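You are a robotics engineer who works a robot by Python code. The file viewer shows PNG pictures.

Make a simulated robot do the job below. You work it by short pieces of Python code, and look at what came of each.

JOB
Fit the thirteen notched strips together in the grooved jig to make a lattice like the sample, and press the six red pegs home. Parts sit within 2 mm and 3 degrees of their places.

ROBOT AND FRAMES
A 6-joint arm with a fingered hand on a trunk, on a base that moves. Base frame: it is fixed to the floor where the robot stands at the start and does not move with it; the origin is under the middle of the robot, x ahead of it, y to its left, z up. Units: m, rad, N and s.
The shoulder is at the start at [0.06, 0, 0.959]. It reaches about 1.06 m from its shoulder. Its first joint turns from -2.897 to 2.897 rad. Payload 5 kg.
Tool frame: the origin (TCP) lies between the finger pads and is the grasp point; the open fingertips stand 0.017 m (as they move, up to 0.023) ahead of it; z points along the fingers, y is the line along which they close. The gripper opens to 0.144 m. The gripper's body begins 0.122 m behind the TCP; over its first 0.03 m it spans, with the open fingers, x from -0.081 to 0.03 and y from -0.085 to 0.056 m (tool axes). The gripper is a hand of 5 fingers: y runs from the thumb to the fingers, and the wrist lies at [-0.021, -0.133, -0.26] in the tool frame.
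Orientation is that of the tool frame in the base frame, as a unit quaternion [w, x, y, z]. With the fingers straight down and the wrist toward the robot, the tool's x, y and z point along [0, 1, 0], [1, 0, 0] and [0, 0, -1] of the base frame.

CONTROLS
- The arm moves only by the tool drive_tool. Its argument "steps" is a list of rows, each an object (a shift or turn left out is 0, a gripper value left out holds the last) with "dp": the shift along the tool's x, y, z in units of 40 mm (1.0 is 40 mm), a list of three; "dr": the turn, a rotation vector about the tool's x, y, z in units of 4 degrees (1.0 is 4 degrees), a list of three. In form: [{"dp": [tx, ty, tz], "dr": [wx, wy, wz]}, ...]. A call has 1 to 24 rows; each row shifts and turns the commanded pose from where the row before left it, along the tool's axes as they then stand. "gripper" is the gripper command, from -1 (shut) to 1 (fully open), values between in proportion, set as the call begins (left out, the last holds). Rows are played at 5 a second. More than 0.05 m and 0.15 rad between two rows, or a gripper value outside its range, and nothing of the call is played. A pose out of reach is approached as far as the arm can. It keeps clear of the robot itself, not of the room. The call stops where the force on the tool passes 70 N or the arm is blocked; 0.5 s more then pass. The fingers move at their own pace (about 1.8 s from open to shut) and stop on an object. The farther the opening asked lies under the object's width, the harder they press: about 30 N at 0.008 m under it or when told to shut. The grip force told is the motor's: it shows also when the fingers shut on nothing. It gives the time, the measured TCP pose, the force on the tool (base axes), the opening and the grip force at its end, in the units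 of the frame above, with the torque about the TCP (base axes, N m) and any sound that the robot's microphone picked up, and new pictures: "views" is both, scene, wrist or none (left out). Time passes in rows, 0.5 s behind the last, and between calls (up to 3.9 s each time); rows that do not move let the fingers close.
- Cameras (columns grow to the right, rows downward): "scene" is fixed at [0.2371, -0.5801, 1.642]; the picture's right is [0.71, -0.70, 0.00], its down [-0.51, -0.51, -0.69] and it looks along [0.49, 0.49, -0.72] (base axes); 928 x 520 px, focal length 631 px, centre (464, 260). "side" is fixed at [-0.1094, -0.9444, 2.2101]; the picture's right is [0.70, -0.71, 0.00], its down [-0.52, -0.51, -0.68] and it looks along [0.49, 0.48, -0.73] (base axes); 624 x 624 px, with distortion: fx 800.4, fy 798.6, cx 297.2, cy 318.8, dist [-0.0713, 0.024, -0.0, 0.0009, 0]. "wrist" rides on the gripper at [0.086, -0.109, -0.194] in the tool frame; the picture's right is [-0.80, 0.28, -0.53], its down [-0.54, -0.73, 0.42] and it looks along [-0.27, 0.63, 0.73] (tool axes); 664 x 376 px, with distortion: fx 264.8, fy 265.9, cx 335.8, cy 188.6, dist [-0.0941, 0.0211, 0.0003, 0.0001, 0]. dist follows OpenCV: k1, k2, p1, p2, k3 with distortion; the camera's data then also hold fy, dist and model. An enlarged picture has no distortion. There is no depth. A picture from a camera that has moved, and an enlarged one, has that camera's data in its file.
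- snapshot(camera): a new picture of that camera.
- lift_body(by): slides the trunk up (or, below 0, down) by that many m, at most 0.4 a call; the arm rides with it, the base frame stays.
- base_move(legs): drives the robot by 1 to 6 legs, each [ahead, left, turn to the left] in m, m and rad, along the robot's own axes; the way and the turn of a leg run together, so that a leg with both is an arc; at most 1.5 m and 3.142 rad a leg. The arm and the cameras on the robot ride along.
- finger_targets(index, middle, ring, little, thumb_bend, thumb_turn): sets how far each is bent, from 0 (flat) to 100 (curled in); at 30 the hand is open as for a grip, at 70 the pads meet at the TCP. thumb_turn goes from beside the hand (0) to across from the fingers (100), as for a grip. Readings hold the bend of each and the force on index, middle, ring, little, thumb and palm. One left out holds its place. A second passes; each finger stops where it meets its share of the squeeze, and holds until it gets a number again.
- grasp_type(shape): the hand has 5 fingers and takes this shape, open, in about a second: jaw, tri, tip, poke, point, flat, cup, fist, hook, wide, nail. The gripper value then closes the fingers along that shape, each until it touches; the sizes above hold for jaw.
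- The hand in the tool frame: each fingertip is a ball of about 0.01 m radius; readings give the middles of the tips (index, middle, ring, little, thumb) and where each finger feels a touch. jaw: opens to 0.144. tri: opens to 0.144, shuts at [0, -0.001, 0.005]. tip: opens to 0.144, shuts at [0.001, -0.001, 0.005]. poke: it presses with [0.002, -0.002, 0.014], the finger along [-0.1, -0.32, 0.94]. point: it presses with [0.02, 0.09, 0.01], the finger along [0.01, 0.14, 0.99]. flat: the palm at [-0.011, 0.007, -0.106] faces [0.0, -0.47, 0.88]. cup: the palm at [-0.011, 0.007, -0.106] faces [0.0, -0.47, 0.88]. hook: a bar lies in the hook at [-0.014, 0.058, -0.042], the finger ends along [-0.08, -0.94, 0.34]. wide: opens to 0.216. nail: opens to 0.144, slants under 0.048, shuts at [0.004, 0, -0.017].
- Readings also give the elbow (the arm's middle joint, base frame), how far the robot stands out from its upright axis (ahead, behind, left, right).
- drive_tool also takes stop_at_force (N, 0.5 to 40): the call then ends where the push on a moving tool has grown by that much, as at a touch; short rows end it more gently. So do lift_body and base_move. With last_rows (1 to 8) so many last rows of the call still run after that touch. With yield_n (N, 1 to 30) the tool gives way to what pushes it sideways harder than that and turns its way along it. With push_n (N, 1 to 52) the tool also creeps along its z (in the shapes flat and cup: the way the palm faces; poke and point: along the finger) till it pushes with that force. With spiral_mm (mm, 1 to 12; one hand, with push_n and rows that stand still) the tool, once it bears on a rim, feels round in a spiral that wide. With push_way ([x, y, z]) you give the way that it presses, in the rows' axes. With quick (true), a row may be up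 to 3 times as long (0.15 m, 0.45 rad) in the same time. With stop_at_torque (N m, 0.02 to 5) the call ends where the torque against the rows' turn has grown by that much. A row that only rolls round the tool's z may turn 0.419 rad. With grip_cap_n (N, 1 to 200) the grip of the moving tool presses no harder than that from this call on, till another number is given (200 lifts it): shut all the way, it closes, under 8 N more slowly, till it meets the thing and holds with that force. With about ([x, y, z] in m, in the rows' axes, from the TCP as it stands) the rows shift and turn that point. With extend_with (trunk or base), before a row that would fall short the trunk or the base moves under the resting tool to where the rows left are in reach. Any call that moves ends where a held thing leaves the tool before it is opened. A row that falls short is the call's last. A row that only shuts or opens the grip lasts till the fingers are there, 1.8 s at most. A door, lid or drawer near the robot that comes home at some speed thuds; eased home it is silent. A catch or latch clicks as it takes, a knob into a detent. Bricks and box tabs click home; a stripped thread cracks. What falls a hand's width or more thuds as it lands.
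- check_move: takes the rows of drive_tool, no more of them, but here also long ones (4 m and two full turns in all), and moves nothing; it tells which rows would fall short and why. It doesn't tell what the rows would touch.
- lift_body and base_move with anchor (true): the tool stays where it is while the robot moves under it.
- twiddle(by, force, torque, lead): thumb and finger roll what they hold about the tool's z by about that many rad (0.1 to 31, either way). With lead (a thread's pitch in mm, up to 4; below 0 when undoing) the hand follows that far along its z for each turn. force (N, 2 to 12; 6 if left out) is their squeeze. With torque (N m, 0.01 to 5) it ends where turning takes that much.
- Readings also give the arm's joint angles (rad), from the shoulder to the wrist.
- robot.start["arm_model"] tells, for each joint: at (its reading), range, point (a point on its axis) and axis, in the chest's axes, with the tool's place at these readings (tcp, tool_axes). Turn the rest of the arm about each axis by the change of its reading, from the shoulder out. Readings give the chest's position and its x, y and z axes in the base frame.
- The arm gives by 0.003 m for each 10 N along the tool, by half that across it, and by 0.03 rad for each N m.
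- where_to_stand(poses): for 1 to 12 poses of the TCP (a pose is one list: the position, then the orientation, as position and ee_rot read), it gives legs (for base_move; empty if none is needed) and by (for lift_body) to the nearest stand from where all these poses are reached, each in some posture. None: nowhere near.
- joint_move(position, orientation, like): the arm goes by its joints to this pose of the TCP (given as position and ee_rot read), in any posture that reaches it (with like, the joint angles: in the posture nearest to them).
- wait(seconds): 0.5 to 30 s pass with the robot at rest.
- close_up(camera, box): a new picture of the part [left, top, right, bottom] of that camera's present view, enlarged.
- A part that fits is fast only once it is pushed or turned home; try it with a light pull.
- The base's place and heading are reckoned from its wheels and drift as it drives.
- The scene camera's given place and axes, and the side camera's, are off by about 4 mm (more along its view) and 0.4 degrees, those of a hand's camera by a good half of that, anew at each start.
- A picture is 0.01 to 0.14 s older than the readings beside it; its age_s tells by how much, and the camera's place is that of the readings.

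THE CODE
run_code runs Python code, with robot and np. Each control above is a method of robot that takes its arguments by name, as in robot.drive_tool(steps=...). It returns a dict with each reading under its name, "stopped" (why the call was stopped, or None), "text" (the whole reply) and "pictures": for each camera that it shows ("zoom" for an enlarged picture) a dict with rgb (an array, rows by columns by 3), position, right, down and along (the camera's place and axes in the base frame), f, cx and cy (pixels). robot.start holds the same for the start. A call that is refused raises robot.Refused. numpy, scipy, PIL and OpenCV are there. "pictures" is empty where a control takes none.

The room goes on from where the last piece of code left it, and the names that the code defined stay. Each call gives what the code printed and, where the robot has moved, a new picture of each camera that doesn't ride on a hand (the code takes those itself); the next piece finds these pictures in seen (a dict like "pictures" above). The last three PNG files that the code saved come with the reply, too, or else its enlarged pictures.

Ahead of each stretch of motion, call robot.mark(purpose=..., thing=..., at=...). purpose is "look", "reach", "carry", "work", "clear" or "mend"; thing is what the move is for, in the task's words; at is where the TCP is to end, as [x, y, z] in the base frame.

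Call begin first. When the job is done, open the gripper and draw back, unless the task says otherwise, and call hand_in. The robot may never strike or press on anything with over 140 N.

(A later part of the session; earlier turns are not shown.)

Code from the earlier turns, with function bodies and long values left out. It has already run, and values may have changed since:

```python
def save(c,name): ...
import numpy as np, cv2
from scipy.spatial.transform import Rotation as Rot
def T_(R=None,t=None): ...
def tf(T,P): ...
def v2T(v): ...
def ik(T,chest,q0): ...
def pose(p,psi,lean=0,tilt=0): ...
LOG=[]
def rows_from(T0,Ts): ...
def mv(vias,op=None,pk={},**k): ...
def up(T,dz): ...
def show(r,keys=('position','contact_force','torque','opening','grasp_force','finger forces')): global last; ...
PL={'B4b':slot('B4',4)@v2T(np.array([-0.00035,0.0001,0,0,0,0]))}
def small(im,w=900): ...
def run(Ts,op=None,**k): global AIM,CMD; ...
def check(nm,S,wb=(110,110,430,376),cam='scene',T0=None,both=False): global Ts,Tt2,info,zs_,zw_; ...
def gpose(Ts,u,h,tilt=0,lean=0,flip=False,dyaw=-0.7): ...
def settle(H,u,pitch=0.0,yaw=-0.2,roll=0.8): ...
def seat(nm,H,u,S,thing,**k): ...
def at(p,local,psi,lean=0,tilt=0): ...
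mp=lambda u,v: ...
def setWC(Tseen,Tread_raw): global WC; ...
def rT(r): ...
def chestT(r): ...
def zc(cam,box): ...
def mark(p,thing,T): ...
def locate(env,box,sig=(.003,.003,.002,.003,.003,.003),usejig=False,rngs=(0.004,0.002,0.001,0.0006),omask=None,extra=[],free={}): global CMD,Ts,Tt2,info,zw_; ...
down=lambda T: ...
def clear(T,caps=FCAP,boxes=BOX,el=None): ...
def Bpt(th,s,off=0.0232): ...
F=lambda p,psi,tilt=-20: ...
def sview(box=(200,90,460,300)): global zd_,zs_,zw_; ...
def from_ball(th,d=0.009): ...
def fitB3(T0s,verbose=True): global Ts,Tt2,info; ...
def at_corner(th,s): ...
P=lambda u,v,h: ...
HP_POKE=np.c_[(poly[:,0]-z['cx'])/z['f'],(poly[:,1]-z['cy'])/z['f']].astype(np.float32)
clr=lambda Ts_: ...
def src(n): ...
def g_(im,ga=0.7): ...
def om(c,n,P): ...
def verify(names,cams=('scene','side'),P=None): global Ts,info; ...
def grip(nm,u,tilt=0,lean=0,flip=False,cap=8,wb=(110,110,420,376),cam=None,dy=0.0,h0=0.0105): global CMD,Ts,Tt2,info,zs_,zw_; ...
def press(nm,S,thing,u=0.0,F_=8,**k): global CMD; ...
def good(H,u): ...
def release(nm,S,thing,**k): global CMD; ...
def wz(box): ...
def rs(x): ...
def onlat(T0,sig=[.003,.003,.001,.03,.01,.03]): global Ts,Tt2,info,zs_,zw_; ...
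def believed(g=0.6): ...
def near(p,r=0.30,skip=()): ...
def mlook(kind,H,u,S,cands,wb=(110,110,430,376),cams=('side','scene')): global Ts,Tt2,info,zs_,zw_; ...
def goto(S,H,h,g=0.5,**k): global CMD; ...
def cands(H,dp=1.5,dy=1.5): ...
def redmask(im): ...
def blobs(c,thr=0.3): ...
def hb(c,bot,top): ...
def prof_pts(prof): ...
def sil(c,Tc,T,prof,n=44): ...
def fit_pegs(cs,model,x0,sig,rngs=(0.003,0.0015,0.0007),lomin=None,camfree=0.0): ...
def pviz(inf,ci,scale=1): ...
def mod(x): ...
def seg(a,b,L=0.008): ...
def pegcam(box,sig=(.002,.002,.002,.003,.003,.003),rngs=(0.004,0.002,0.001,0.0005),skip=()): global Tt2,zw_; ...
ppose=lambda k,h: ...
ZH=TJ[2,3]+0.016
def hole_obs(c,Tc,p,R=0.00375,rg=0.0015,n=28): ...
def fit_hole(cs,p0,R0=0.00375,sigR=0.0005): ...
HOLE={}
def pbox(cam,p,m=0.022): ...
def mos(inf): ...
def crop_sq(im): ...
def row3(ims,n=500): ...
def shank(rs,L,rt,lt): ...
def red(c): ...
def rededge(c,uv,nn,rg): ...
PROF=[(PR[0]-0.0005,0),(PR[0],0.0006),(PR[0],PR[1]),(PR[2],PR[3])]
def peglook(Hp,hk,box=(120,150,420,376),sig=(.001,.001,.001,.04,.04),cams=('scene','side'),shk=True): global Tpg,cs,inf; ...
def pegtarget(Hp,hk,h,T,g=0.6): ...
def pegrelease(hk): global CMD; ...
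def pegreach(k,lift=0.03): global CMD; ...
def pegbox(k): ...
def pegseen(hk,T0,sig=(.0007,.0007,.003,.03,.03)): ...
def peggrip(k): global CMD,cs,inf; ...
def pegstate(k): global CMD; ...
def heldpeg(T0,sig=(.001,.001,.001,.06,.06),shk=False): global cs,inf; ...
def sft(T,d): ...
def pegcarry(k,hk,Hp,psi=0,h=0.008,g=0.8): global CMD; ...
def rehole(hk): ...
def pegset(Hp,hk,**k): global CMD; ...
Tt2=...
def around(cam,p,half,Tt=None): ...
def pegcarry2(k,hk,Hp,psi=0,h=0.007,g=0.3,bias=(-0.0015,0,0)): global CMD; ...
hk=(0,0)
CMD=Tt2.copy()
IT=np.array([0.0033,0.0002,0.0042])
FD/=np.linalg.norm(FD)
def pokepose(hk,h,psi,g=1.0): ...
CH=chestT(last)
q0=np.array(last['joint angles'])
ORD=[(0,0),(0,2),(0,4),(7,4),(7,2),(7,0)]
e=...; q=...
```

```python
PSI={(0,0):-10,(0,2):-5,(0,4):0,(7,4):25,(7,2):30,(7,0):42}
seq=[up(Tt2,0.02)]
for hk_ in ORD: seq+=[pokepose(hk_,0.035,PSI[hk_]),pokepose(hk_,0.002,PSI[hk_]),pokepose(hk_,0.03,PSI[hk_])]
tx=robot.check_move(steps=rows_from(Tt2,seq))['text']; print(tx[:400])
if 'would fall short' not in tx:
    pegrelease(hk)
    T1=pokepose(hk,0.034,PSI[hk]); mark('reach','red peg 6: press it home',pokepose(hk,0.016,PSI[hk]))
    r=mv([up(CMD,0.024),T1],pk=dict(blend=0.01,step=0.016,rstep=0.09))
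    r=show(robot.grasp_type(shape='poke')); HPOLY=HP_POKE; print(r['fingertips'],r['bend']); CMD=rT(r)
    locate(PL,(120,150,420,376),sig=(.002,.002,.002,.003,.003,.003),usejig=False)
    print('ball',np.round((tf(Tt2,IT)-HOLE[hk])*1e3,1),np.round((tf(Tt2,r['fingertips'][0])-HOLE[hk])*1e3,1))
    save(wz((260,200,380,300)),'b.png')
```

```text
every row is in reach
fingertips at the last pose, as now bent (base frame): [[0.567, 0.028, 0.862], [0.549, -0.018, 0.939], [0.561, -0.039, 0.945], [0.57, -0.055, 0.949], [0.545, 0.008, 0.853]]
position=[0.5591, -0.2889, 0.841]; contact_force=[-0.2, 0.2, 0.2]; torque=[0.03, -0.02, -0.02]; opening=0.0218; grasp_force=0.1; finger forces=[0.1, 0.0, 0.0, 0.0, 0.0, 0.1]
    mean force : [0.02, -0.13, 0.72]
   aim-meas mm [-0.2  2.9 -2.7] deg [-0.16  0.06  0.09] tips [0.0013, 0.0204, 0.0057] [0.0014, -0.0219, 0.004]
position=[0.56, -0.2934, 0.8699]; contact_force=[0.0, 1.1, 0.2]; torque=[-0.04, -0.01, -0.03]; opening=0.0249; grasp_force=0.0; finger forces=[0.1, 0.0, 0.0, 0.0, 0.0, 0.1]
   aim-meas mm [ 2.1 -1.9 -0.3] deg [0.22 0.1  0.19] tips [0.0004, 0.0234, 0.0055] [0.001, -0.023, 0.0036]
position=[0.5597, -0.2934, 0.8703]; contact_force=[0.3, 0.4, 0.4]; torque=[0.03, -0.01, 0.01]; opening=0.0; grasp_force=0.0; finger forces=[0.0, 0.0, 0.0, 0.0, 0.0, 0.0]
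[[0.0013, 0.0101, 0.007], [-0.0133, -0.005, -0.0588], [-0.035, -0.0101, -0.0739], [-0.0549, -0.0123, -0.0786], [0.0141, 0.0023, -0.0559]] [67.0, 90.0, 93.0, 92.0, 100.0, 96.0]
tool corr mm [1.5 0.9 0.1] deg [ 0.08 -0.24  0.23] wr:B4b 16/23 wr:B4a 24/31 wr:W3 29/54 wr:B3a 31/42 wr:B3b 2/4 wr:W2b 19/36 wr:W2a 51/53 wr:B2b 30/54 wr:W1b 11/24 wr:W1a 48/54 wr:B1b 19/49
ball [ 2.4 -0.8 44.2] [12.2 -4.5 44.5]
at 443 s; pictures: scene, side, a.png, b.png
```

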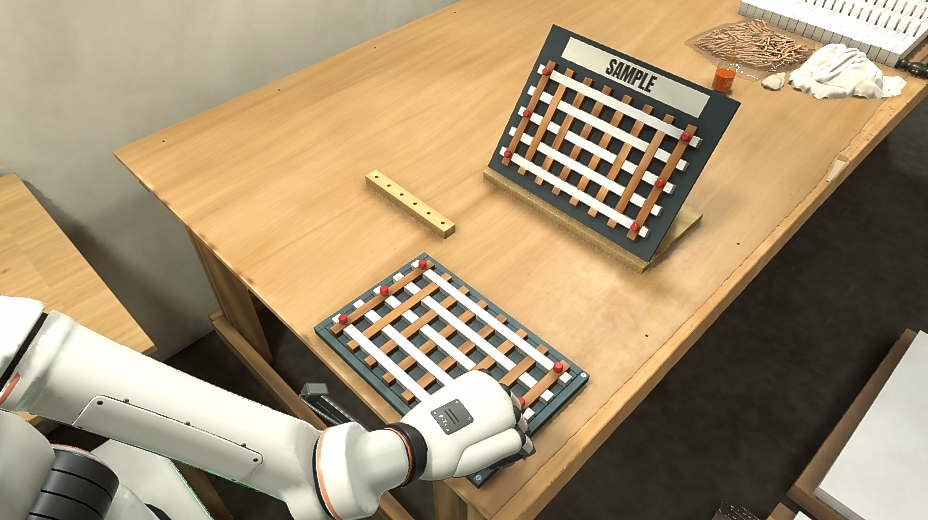

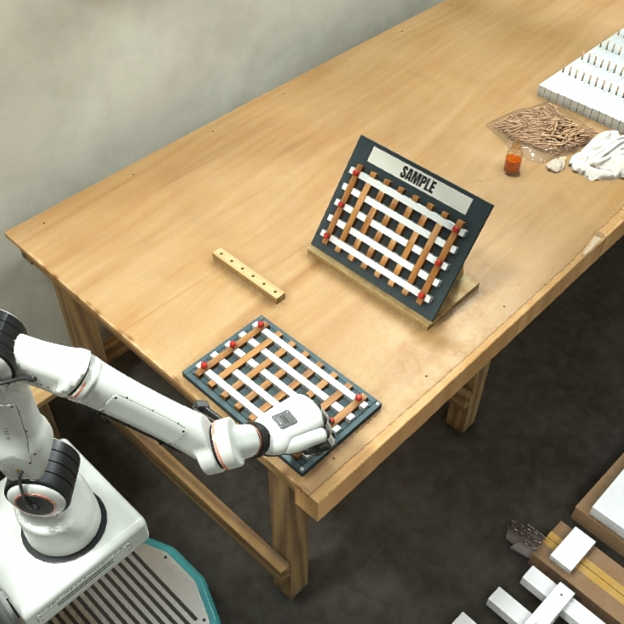

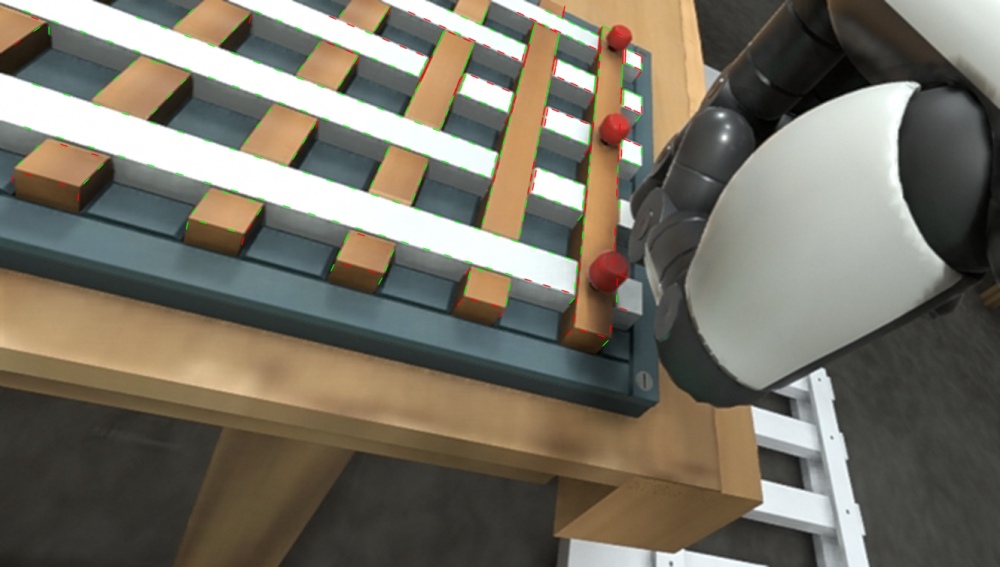

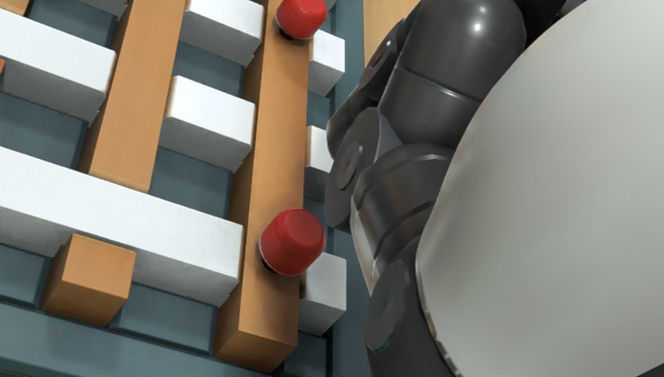

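```python
def pokelook(hk,box=(120,150,420,376)):
    locate(PL,box,sig=(.002,.002,.002,.003,.003,.003),usejig=False)
    b=tf(Tt2,IT)-HOLE[hk]; print('ball (nominal)',np.round(b*1e3,1),'read',np.round((tf(Tt2,last['fingertips'][0])-HOLE[hk])*1e3,1),'touch',[np.round((tf(Tt2,t_)-HOLE[hk])*1e3,1).tolist() for t_ in last.get('touch',[]) if t_],'bend',last['bend'])
    return b
CMD=believed(0.8); T1=pokepose(hk,0.0215,PSI[hk]); dz=CMD[2,3]-T1[2,3]
r=run([up(T1,dz*f) for f in (0.7,0.3,0.08,0)],stop_at_force=2,grip_cap_n=200)
b=pokelook(hk); save(wz((270,215,370,295)),'b.png')
```

```text
seen-aim mm [-0.4  2.4  0.6] deg [ 0.01 -0.44 -0.09]
position=[0.558, -0.2936, 0.8563]; contact_force=[0.1, -0.5, 0.9]; torque=[0.01, 0.0, -0.01]; opening=0.0; grasp_force=0.0; finger forces=[0.0, 0.0, 0.0, 0.1, 0.0, 0.1]
   aim-meas mm [ 2.7  0.3 -0.7] deg [ 0.16 -0.54  0.08] tips [0.0039, -0.0012, 0.0026] [0.0083, -0.0055, -0.058]
tool corr mm [ 1.9  0.6 -0.5] deg [ 0.08 -0.24  0.2 ] wr:B4b 12/17 wr:B4a 19/26 wr:W3 26/47 wr:B3a 25/35 wr:B3b 1/1 wr:W2b 14/30 wr:W2a 47/48 wr:B2b 31/52 wr:W1b 7/18 wr:W1a 49/50 wr:B1b 19/44
ball (nominal) [ 0.5 -0.8 31.3] read [-1.3 -0.  32.4] touch [] bend [71.0, 93.0, 95.0, 96.0, 100.0, 100.0]
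at 444 s; pictures: scene, side, a.png, b.png
```

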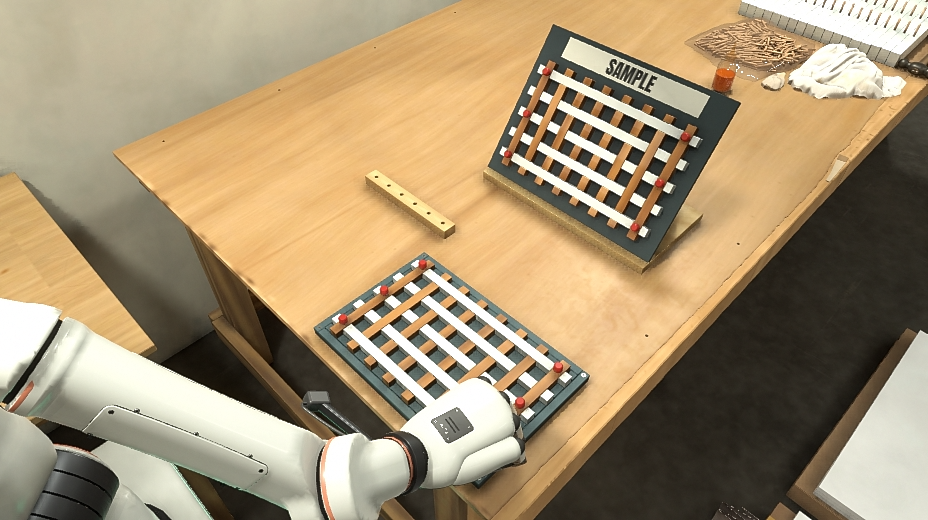

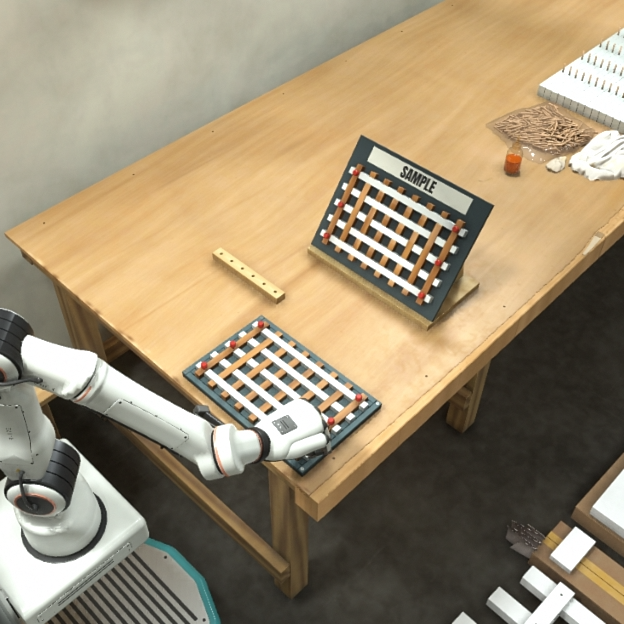

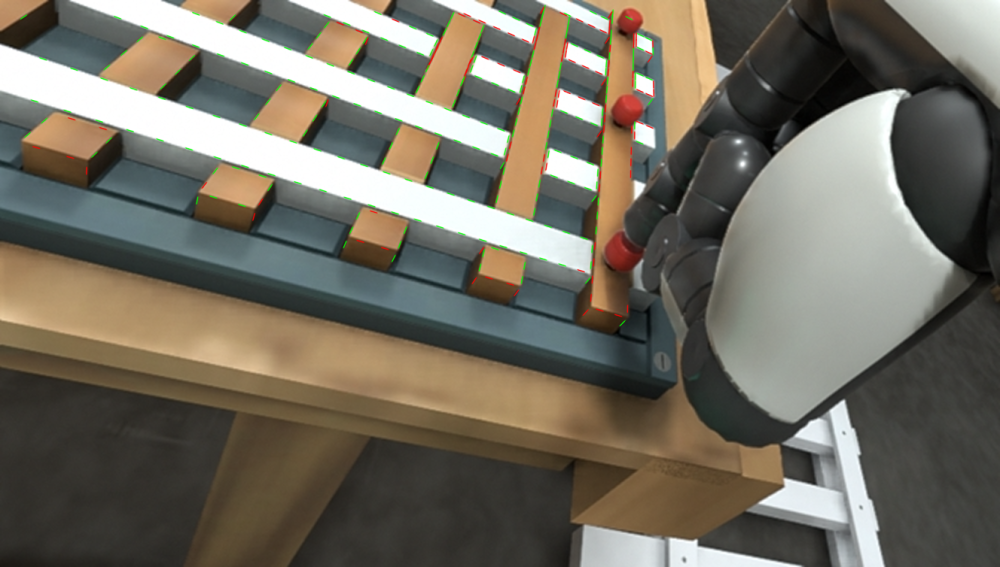

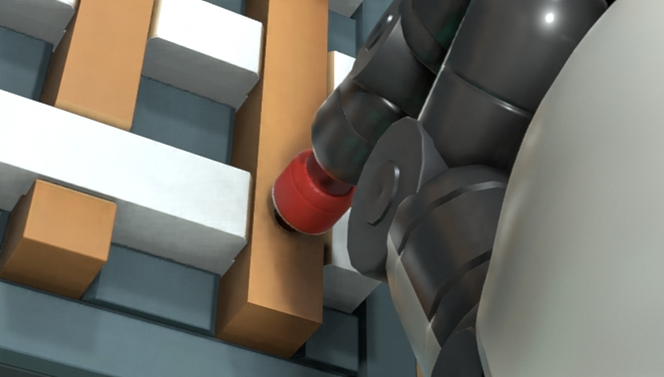

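```python
def pegw(hk,h0,name='b.png'):
    """height of the head over the strip, from the wrist camera"""
    T0=T_(np.eye(3),HOLE[hk]+[0,0,h0]); c0=wz((270,215,370,295)); uv=None
    best=None
    for dh in (0,-0.003,0.003):
        T1=up(T0,dh)
        x,inf=fit_pegs([c0],lambda x:[(T1@v2T(np.r_[x,0]),PROF)],np.zeros(5),(.0003,.0003,.004,.01,.01),rngs=(0.003,0.0015,0.0007))
        n=sum(int((np.abs(e)<0.00025).sum()) for e in inf['e'])
        if best is None or n>best[0]: best=(n,T1@v2T(np.r_[x,0]),inf)
    n,T,inf=best; print(hk,'head base',np.round((T[:3,3]-HOLE[hk])*1e3,2),n); save(np.hstack([cv2.resize(g_(c0['rgb']),None,fx=1.4,fy=1.4,interpolation=cv2.INTER_CUBIC),cv2.resize(pviz(inf,0,2),None,fx=0.7,fy=0.7)])[:, :1880],name); return T
pegw(hk,0.0055,'c.png')
CMD=Tt2.copy(); mark('work','red peg 6: press it home',pokepose(hk,0.0105,PSI[hk]))
r=run([sft(CMD,[0,0.0005,-d_]) for d_ in (0.003,0.005,0.007,0.009,0.010,0.010,0.010,0.010)],push_n=15,push_way=down(CMD))
print(r['text'][-600:])
b=pokelook(hk); pegw(hk,0.002)
```

```text
(0, 0) head base [ 0.01 -0.05  6.14] 33
position=[0.5572, -0.2923, 0.844]; contact_force=[-2.8, 1.0, 14.3]; torque=[0.07, -0.01, 0.04]; opening=0.0; grasp_force=0.2; finger forces=[14.6, 0.0, 0.1, 0.1, 0.0, 0.0]
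    mean force : [-1.33, 0.74, 15.32]
    touch : [[0.0019, -0.0023, 0.0122], None, None, None, None]
    heard : snap
   aim-meas mm [ 1.5  2.5 -2.3] deg [ 0.65 -0.28  0.14] tips [0.0028, 0.0005, 0.0028] [0.0083, -0.0055, -0.058]
005, 0.0028], [-0.0125, -0.005, -0.0669], [-0.0342, -0.0103, -0.0778], [-0.0528, -0.0116, -0.0869], [0.0083, -0.0055, -0.058]]
touch: [[0.0019, -0.0023, 0.0122], -, -, -, -]
joint angles: [0.826, -0.047, 0.0, 2.433, 1.51, 0.702, -2.234]
elbow: [0.1356, -0.0748, 1.3123]
joints allow a turn about the tool's z of: [0.524, -1.222]
trunk travel left (down, up): [-0.368, 0.222]
robot x, y, heading: [0.0564, -0.0589, 0.006]
stands out: [0.545, 0.319, 0.319, 0.333]
chest position: [0.0548, -0.0597, 0.9574]
chest axes: [[1.0, 0.0029, 0.0004], [-0.0029, 1.0, -0.0001], [-0.0004, 0.0001, 1.0]]
heard: snap
tool corr mm [ 0.4 -0.5  1.6] deg [ 0.08 -0.08  0.26] wr:B4b 11/17 wr:B4a 19/26 wr:W3 21/43 wr:B3a 23/32 wr:W2b 3/26 wr:W2a 33/43 wr:B2b 30/47 wr:W1b 6/14 wr:W1a 40/50 wr:B1b 17/39
ball (nominal) [ 0.8  0.  18.6] read [ 0.6 -0.6 20. ] touch [[1.0, -0.5, 10.1]] bend [71.0, 93.0, 95.0, 96.0, 100.0, 100.0]
(0, 0) head base [0.09 0.19 0.01] 21
at 446 s; pictures: scene, side, c.png, a.png, b.png
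```

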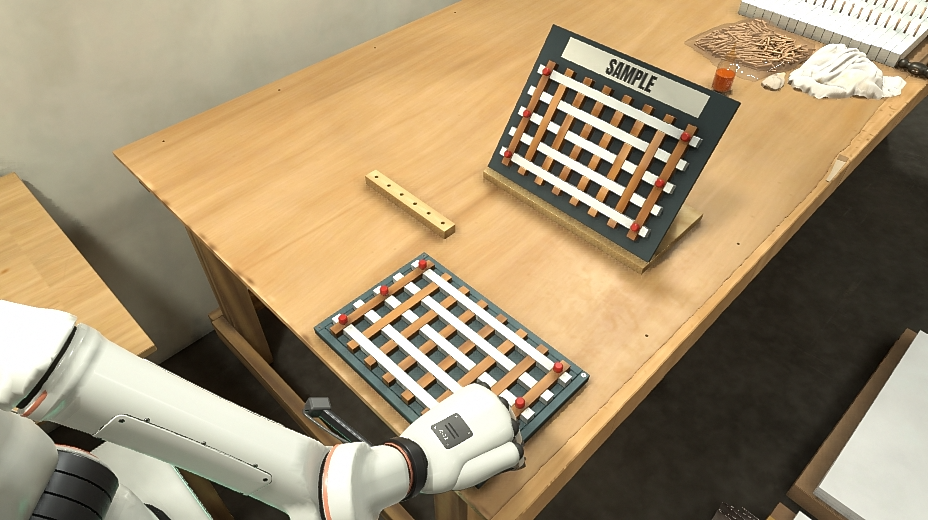

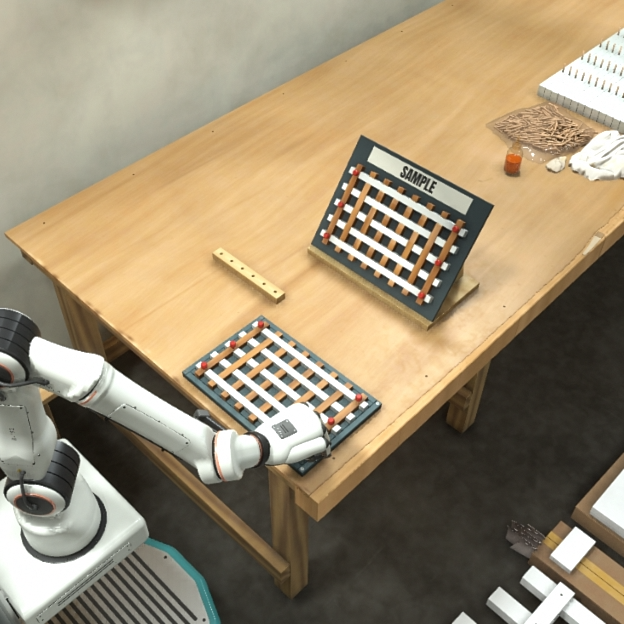

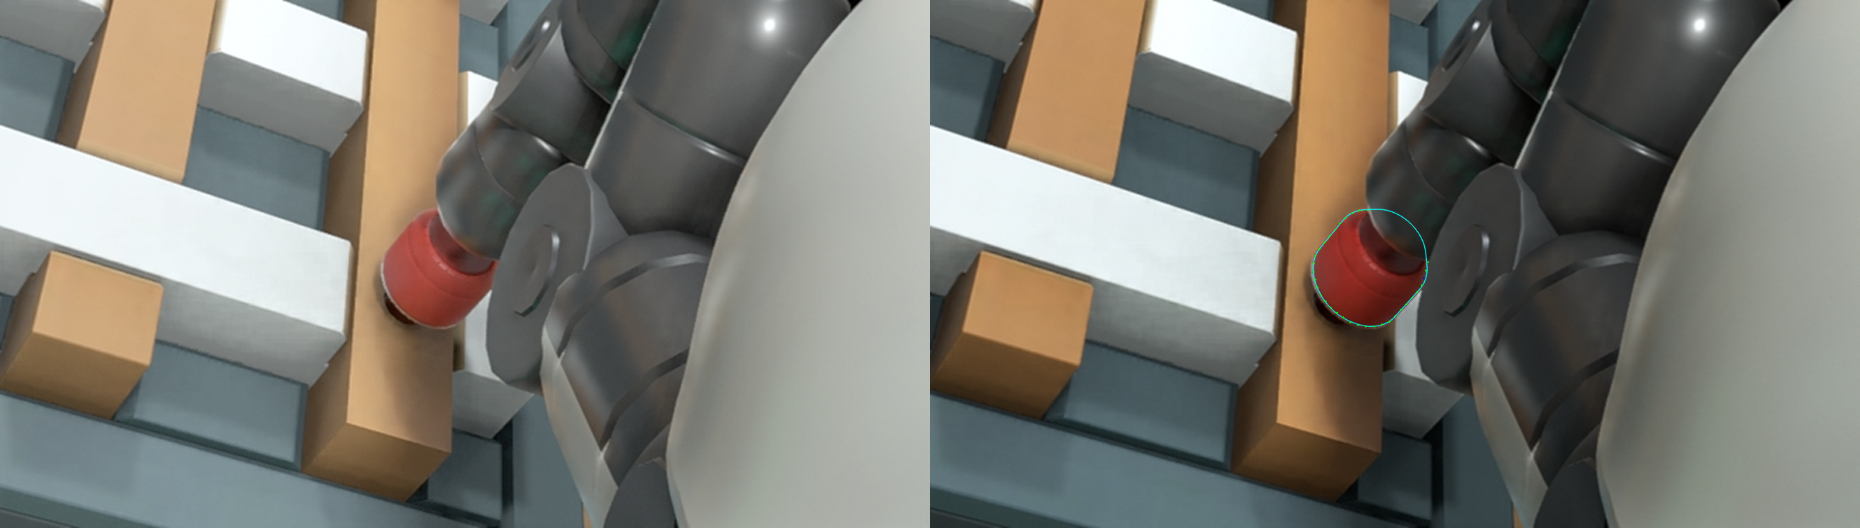

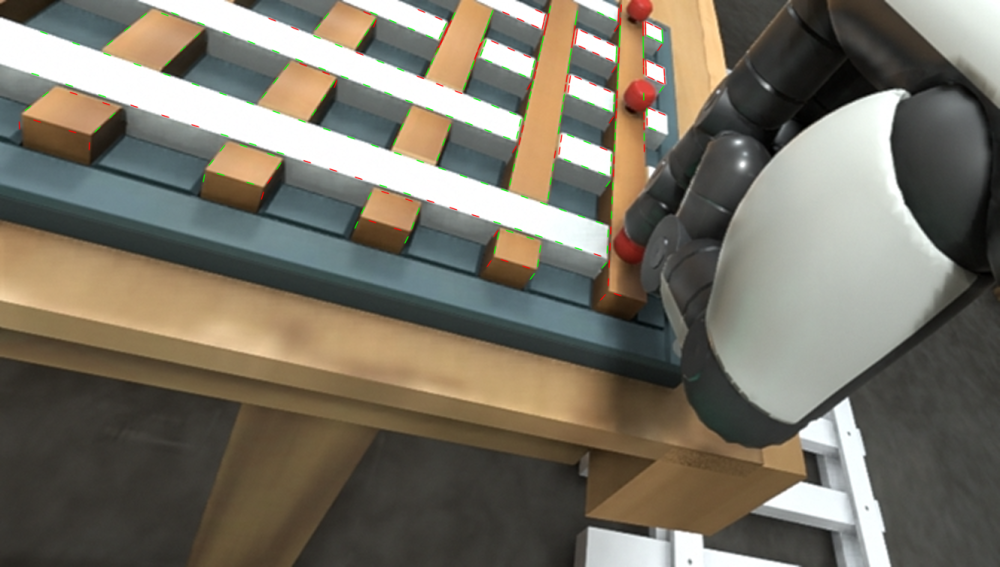

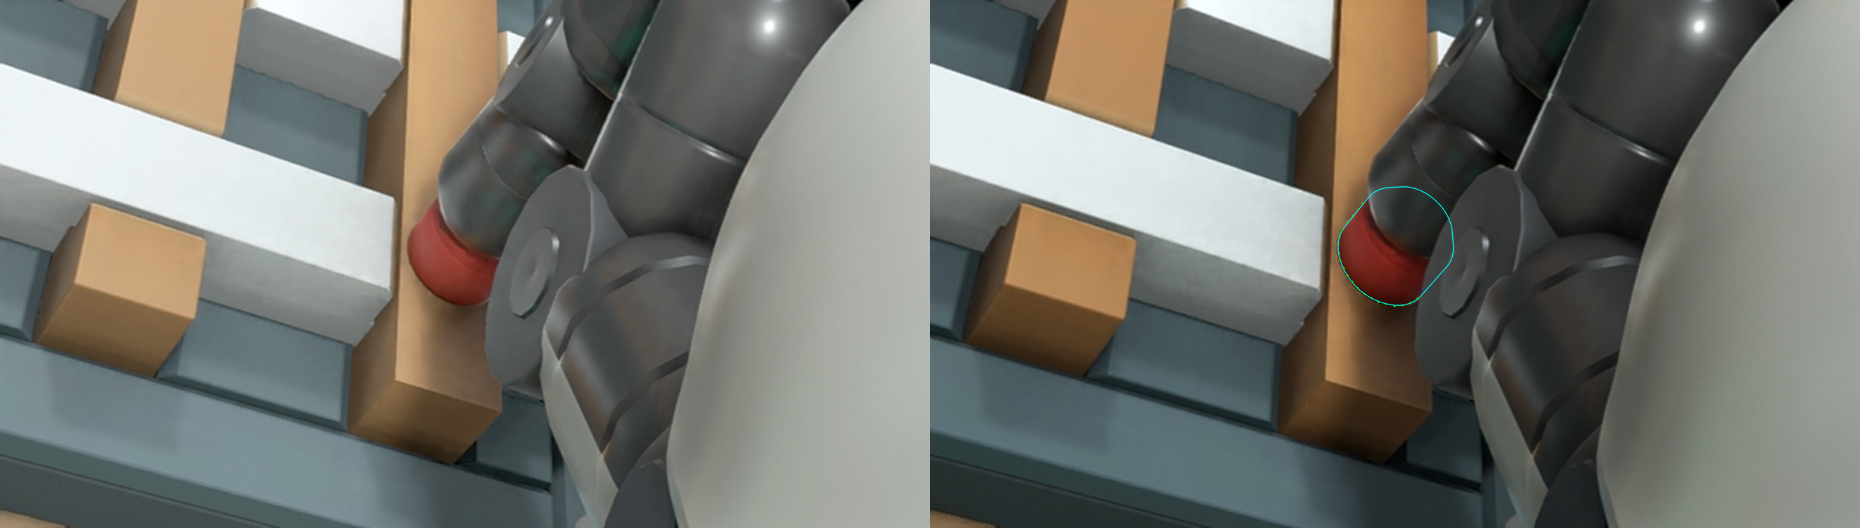

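```python
NAME={(7,4):'red peg 1',(7,2):'red peg 2',(7,0):'red peg 3',(0,4):'red peg 4',(0,2):'red peg 5',(0,0):'red peg 6'}
def pokehop(hk,load=15,hv=0.0225):
    global CMD
    CMD=up(Tt2,-0.0003*load); T1=pokepose(hk,hv,PSI[hk]); mark('reach',NAME[hk]+': press it home',pokepose(hk,0.0165,PSI[hk]))
    a_=up(Tt2,0.021); b_=up(T1,0.012); d_=b_[:3,3]-a_[:3,3]; d_[2]=0; d_/=np.linalg.norm(d_); a_[:3,3]+=d_*0.006; b_[:3,3]-=d_*0.012
    r=mv([up(Tt2,0.005),a_,b_,T1],pk=dict(blend=0.014,step=0.028,rstep=0.1))
    return pokelook(hk)
def pokepress(hk,b,N=16):
    global CMD
    CMD=Tt2.copy(); mark('work',NAME[hk]+': press it home',pokepose(hk,0.0105,PSI[hk])); gap=b[2]-0.010-0.0163; c_=-np.r_[b[:2],0]*0.85
    rows=[max(gap-0.001,0)*0.6,gap,gap+0.002,gap+0.004,gap+0.005,gap+0.005,gap+0.005,gap+0.005]
    r=run([sft(CMD,c_+[0,0,-d_]) for d_ in rows],push_n=N,push_way=down(CMD))
    pokelook(hk); T=pegw(hk,0.001); return r.get('heard'),T[2,3]-ZH
hk=(0,2); b=pokehop(hk); pegw(hk,0.006,'c.png')
if np.hypot(b[0],b[1])<0.003 and 0.0275<b[2]<0.037: print(pokepress(hk,b))
```

```text
position=[0.645, -0.2913, 0.8542]; contact_force=[-0.2, -0.1, 0.3]; torque=[0.0, -0.01, 0.02]; opening=0.0; grasp_force=0.1; finger forces=[0.1, 0.0, 0.0, 0.0, 0.0, 0.0]
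   aim-meas mm [ 0.9  2.9 -3.3] deg [-0.58 -0.03  0.32] tips [0.0029, 0.0011, 0.0046] [0.0083, -0.0055, -0.058]
tool corr mm [-0.1 -0.4  0.4] deg [ 0.17 -0.15  0.2 ] wr:B4b 14/16 wr:B4a 25/39 wr:W3 43/54 wr:B3a 44/55 wr:B3b 0/1 wr:W2b 28/44 wr:W2a 51/52 wr:B2b 31/58 wr:W1b 30/35 wr:W1a 45/45 wr:B1b 18/39
ball (nominal) [-0.3 -0.1 29.6] read [ 0.7 -0.5 29.4] touch [] bend [71.0, 93.0, 95.0, 96.0, 100.0, 100.0]
(0, 2) head base [0.21 0.42 5.28] 31
position=[0.6449, -0.2934, 0.8436]; contact_force=[-0.4, 1.2, 16.2]; torque=[0.05, -0.04, 0.0]; opening=0.0; grasp_force=0.1; finger forces=[16.4, 0.0, 0.0, 0.1, 0.1, 0.2]
    mean force : [0.68, 0.8, 15.67]
    touch : [[0.0027, -0.0021, 0.0109], None, None, None, None]
    heard : snap
   aim-meas mm [ 3.   2.7 -2.5] deg [ 0.78 -0.2   0.13] tips [0.0027, -0.0002, 0.0039] [0.0083, -0.0055, -0.058]
tool corr mm [0.6 0.5 0.6] deg [-0.02 -0.03  0.17] wr:B4b 11/12 wr:B4a 24/34 wr:W3 43/50 wr:B3a 43/54 wr:W2b 31/40 wr:W2a 45/47 wr:B2b 36/59 wr:W1b 27/31 wr:W1a 44/44 wr:B1b 18/37
ball (nominal) [ 1.1 -0.6 18.3] read [ 0.5 -1.2 18.4] touch [[1.0, -0.5, 11.2]] bend [71.0, 93.0, 95.0, 96.0, 100.0, 100.0]
(0, 2) head base [ 0.15  0.44 -0.  ] 23
('snap', np.float64(-2.158819989661609e-06))
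at 450 s; pictures: scene, side, c.png, a.png, b.png
```

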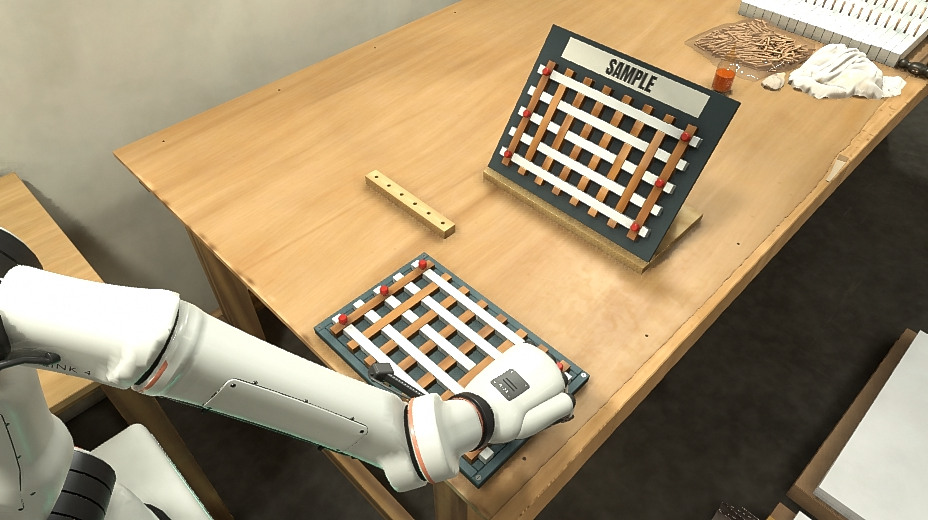

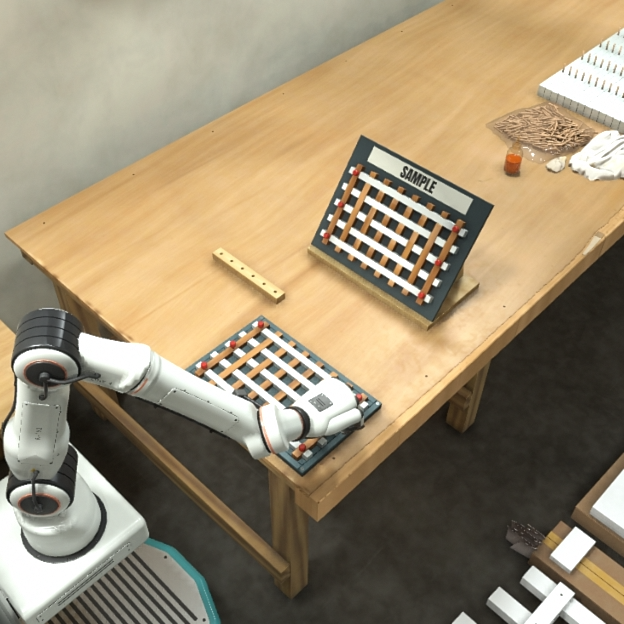

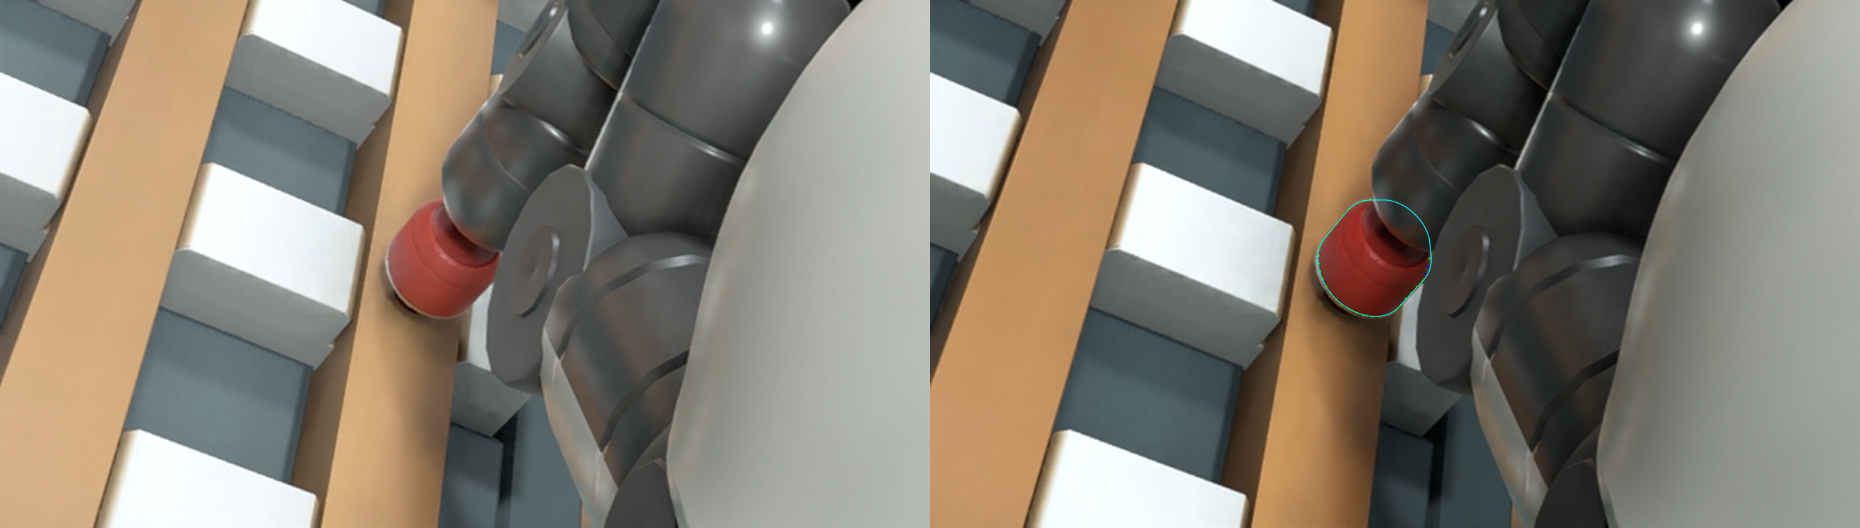

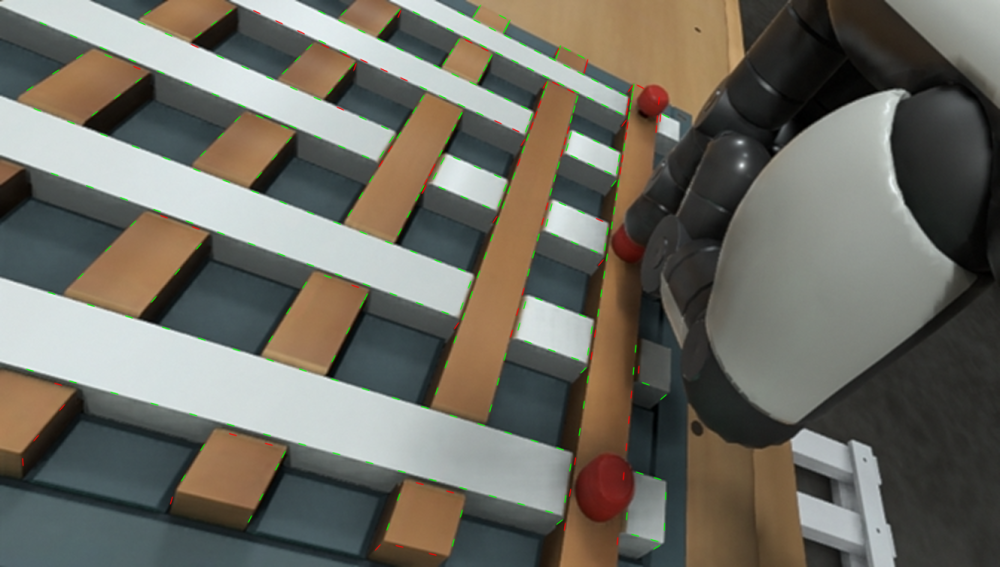

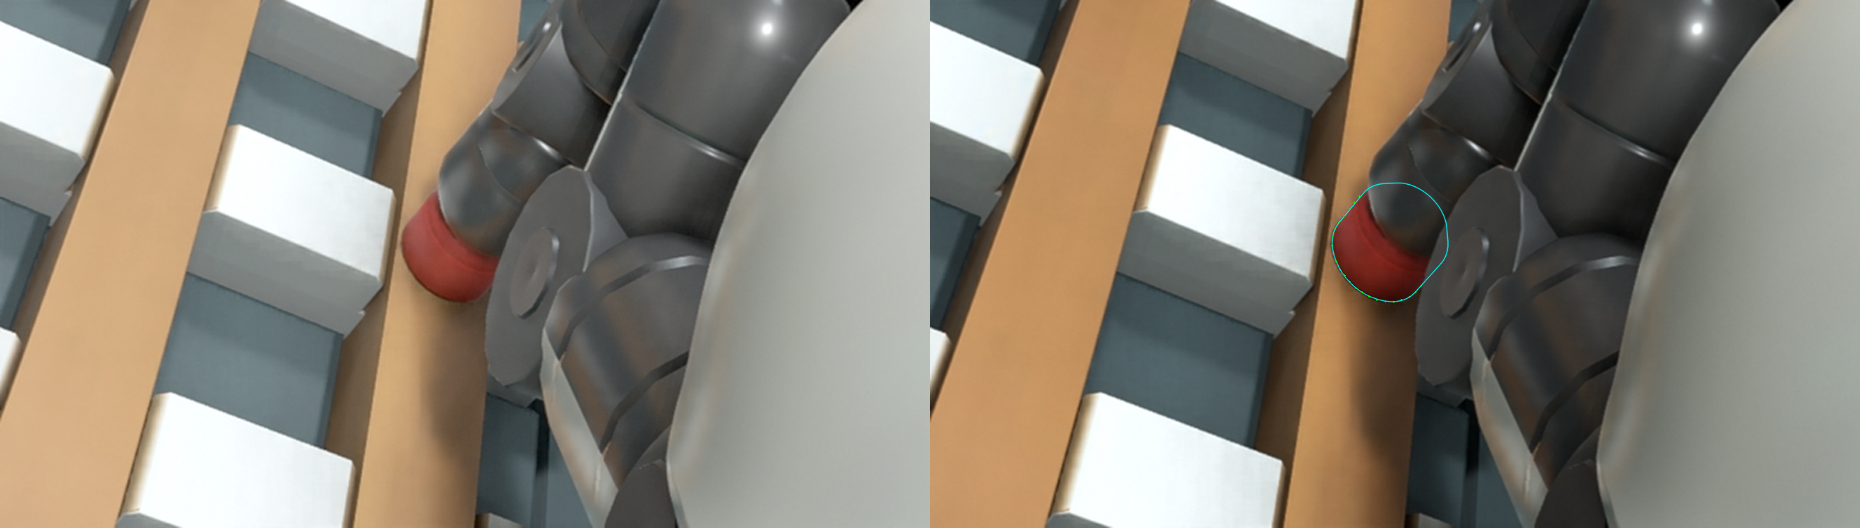

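```python
hk=(0,4); b=pokehop(hk,load=24); pegw(hk,0.006,'c.png')
if np.hypot(b[0],b[1])<0.003 and 0.0275<b[2]<0.037: print(pokepress(hk,b))
```

```text
position=[0.7337, -0.2902, 0.8552]; contact_force=[0.4, -0.1, -0.1]; torque=[0.02, 0.03, 0.02]; opening=0.0; grasp_force=0.1; finger forces=[0.0, 0.0, 0.0, 0.0, 0.0, 0.0]
   aim-meas mm [-0.3  2.2 -2.6] deg [-0.43  0.17  0.54] tips [0.0029, 0.0014, 0.0052] [0.0083, -0.0055, -0.058]
tool corr mm [ 0.1 -0.7 -0.4] deg [ 0.23 -0.14  0.12] wr:B4b 15/16 wr:B4a 18/27 wr:W3 41/46 wr:B3a 34/38 wr:B3b 1/1 wr:W2b 37/55 wr:W2a 0/6 wr:B2b 23/39 wr:W1b 46/50 wr:B1b 20/25
ball (nominal) [-0.7  1.  29.5] read [ 0.8  0.7 28.9] touch [] bend [71.0, 93.0, 95.0, 96.0, 100.0, 100.0]
(0, 4) head base [0.07 0.18 5.22] 27
position=[0.734, -0.2912, 0.845]; contact_force=[-1.9, 1.7, 15.9]; torque=[0.07, 0.0, -0.01]; opening=0.0; grasp_force=0.0; finger forces=[16.2, 0.0, 0.0, 0.1, 0.1, 0.1]
    mean force : [0.31, 2.07, 16.01]
    touch : [[0.0019, -0.0018, 0.0114], None, None, None, None]
    heard : snap
   aim-meas mm [ 0.8  1.6 -1.7] deg [ 0.69 -0.2   0.11] tips [0.0025, 0.001, 0.0045] [0.0083, -0.0055, -0.058]
tool corr mm [-0.8  0.  -0.3] deg [ 0.2  -0.08  0.14] wr:B4b 11/13 wr:B4a 17/28 wr:W3 41/45 wr:B3a 34/37 wr:W2b 47/53 wr:W2a 6/6 wr:B2b 24/39 wr:W1b 43/46 wr:B1b 17/22
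ball (nominal) [ 0.2  0.6 18.3] read [ 1.1 -0.2 18.2] touch [[0.6, -0.1, 10.7]] bend [71.0, 93.0, 95.0, 96.0, 100.0, 100.0]
(0, 4) head base [ 0.09  0.33 -0.46] 21
('snap', np.float64(-0.00046138332552603245))
at 454 s; pictures: scene, side, c.png, a.png, b.png
```

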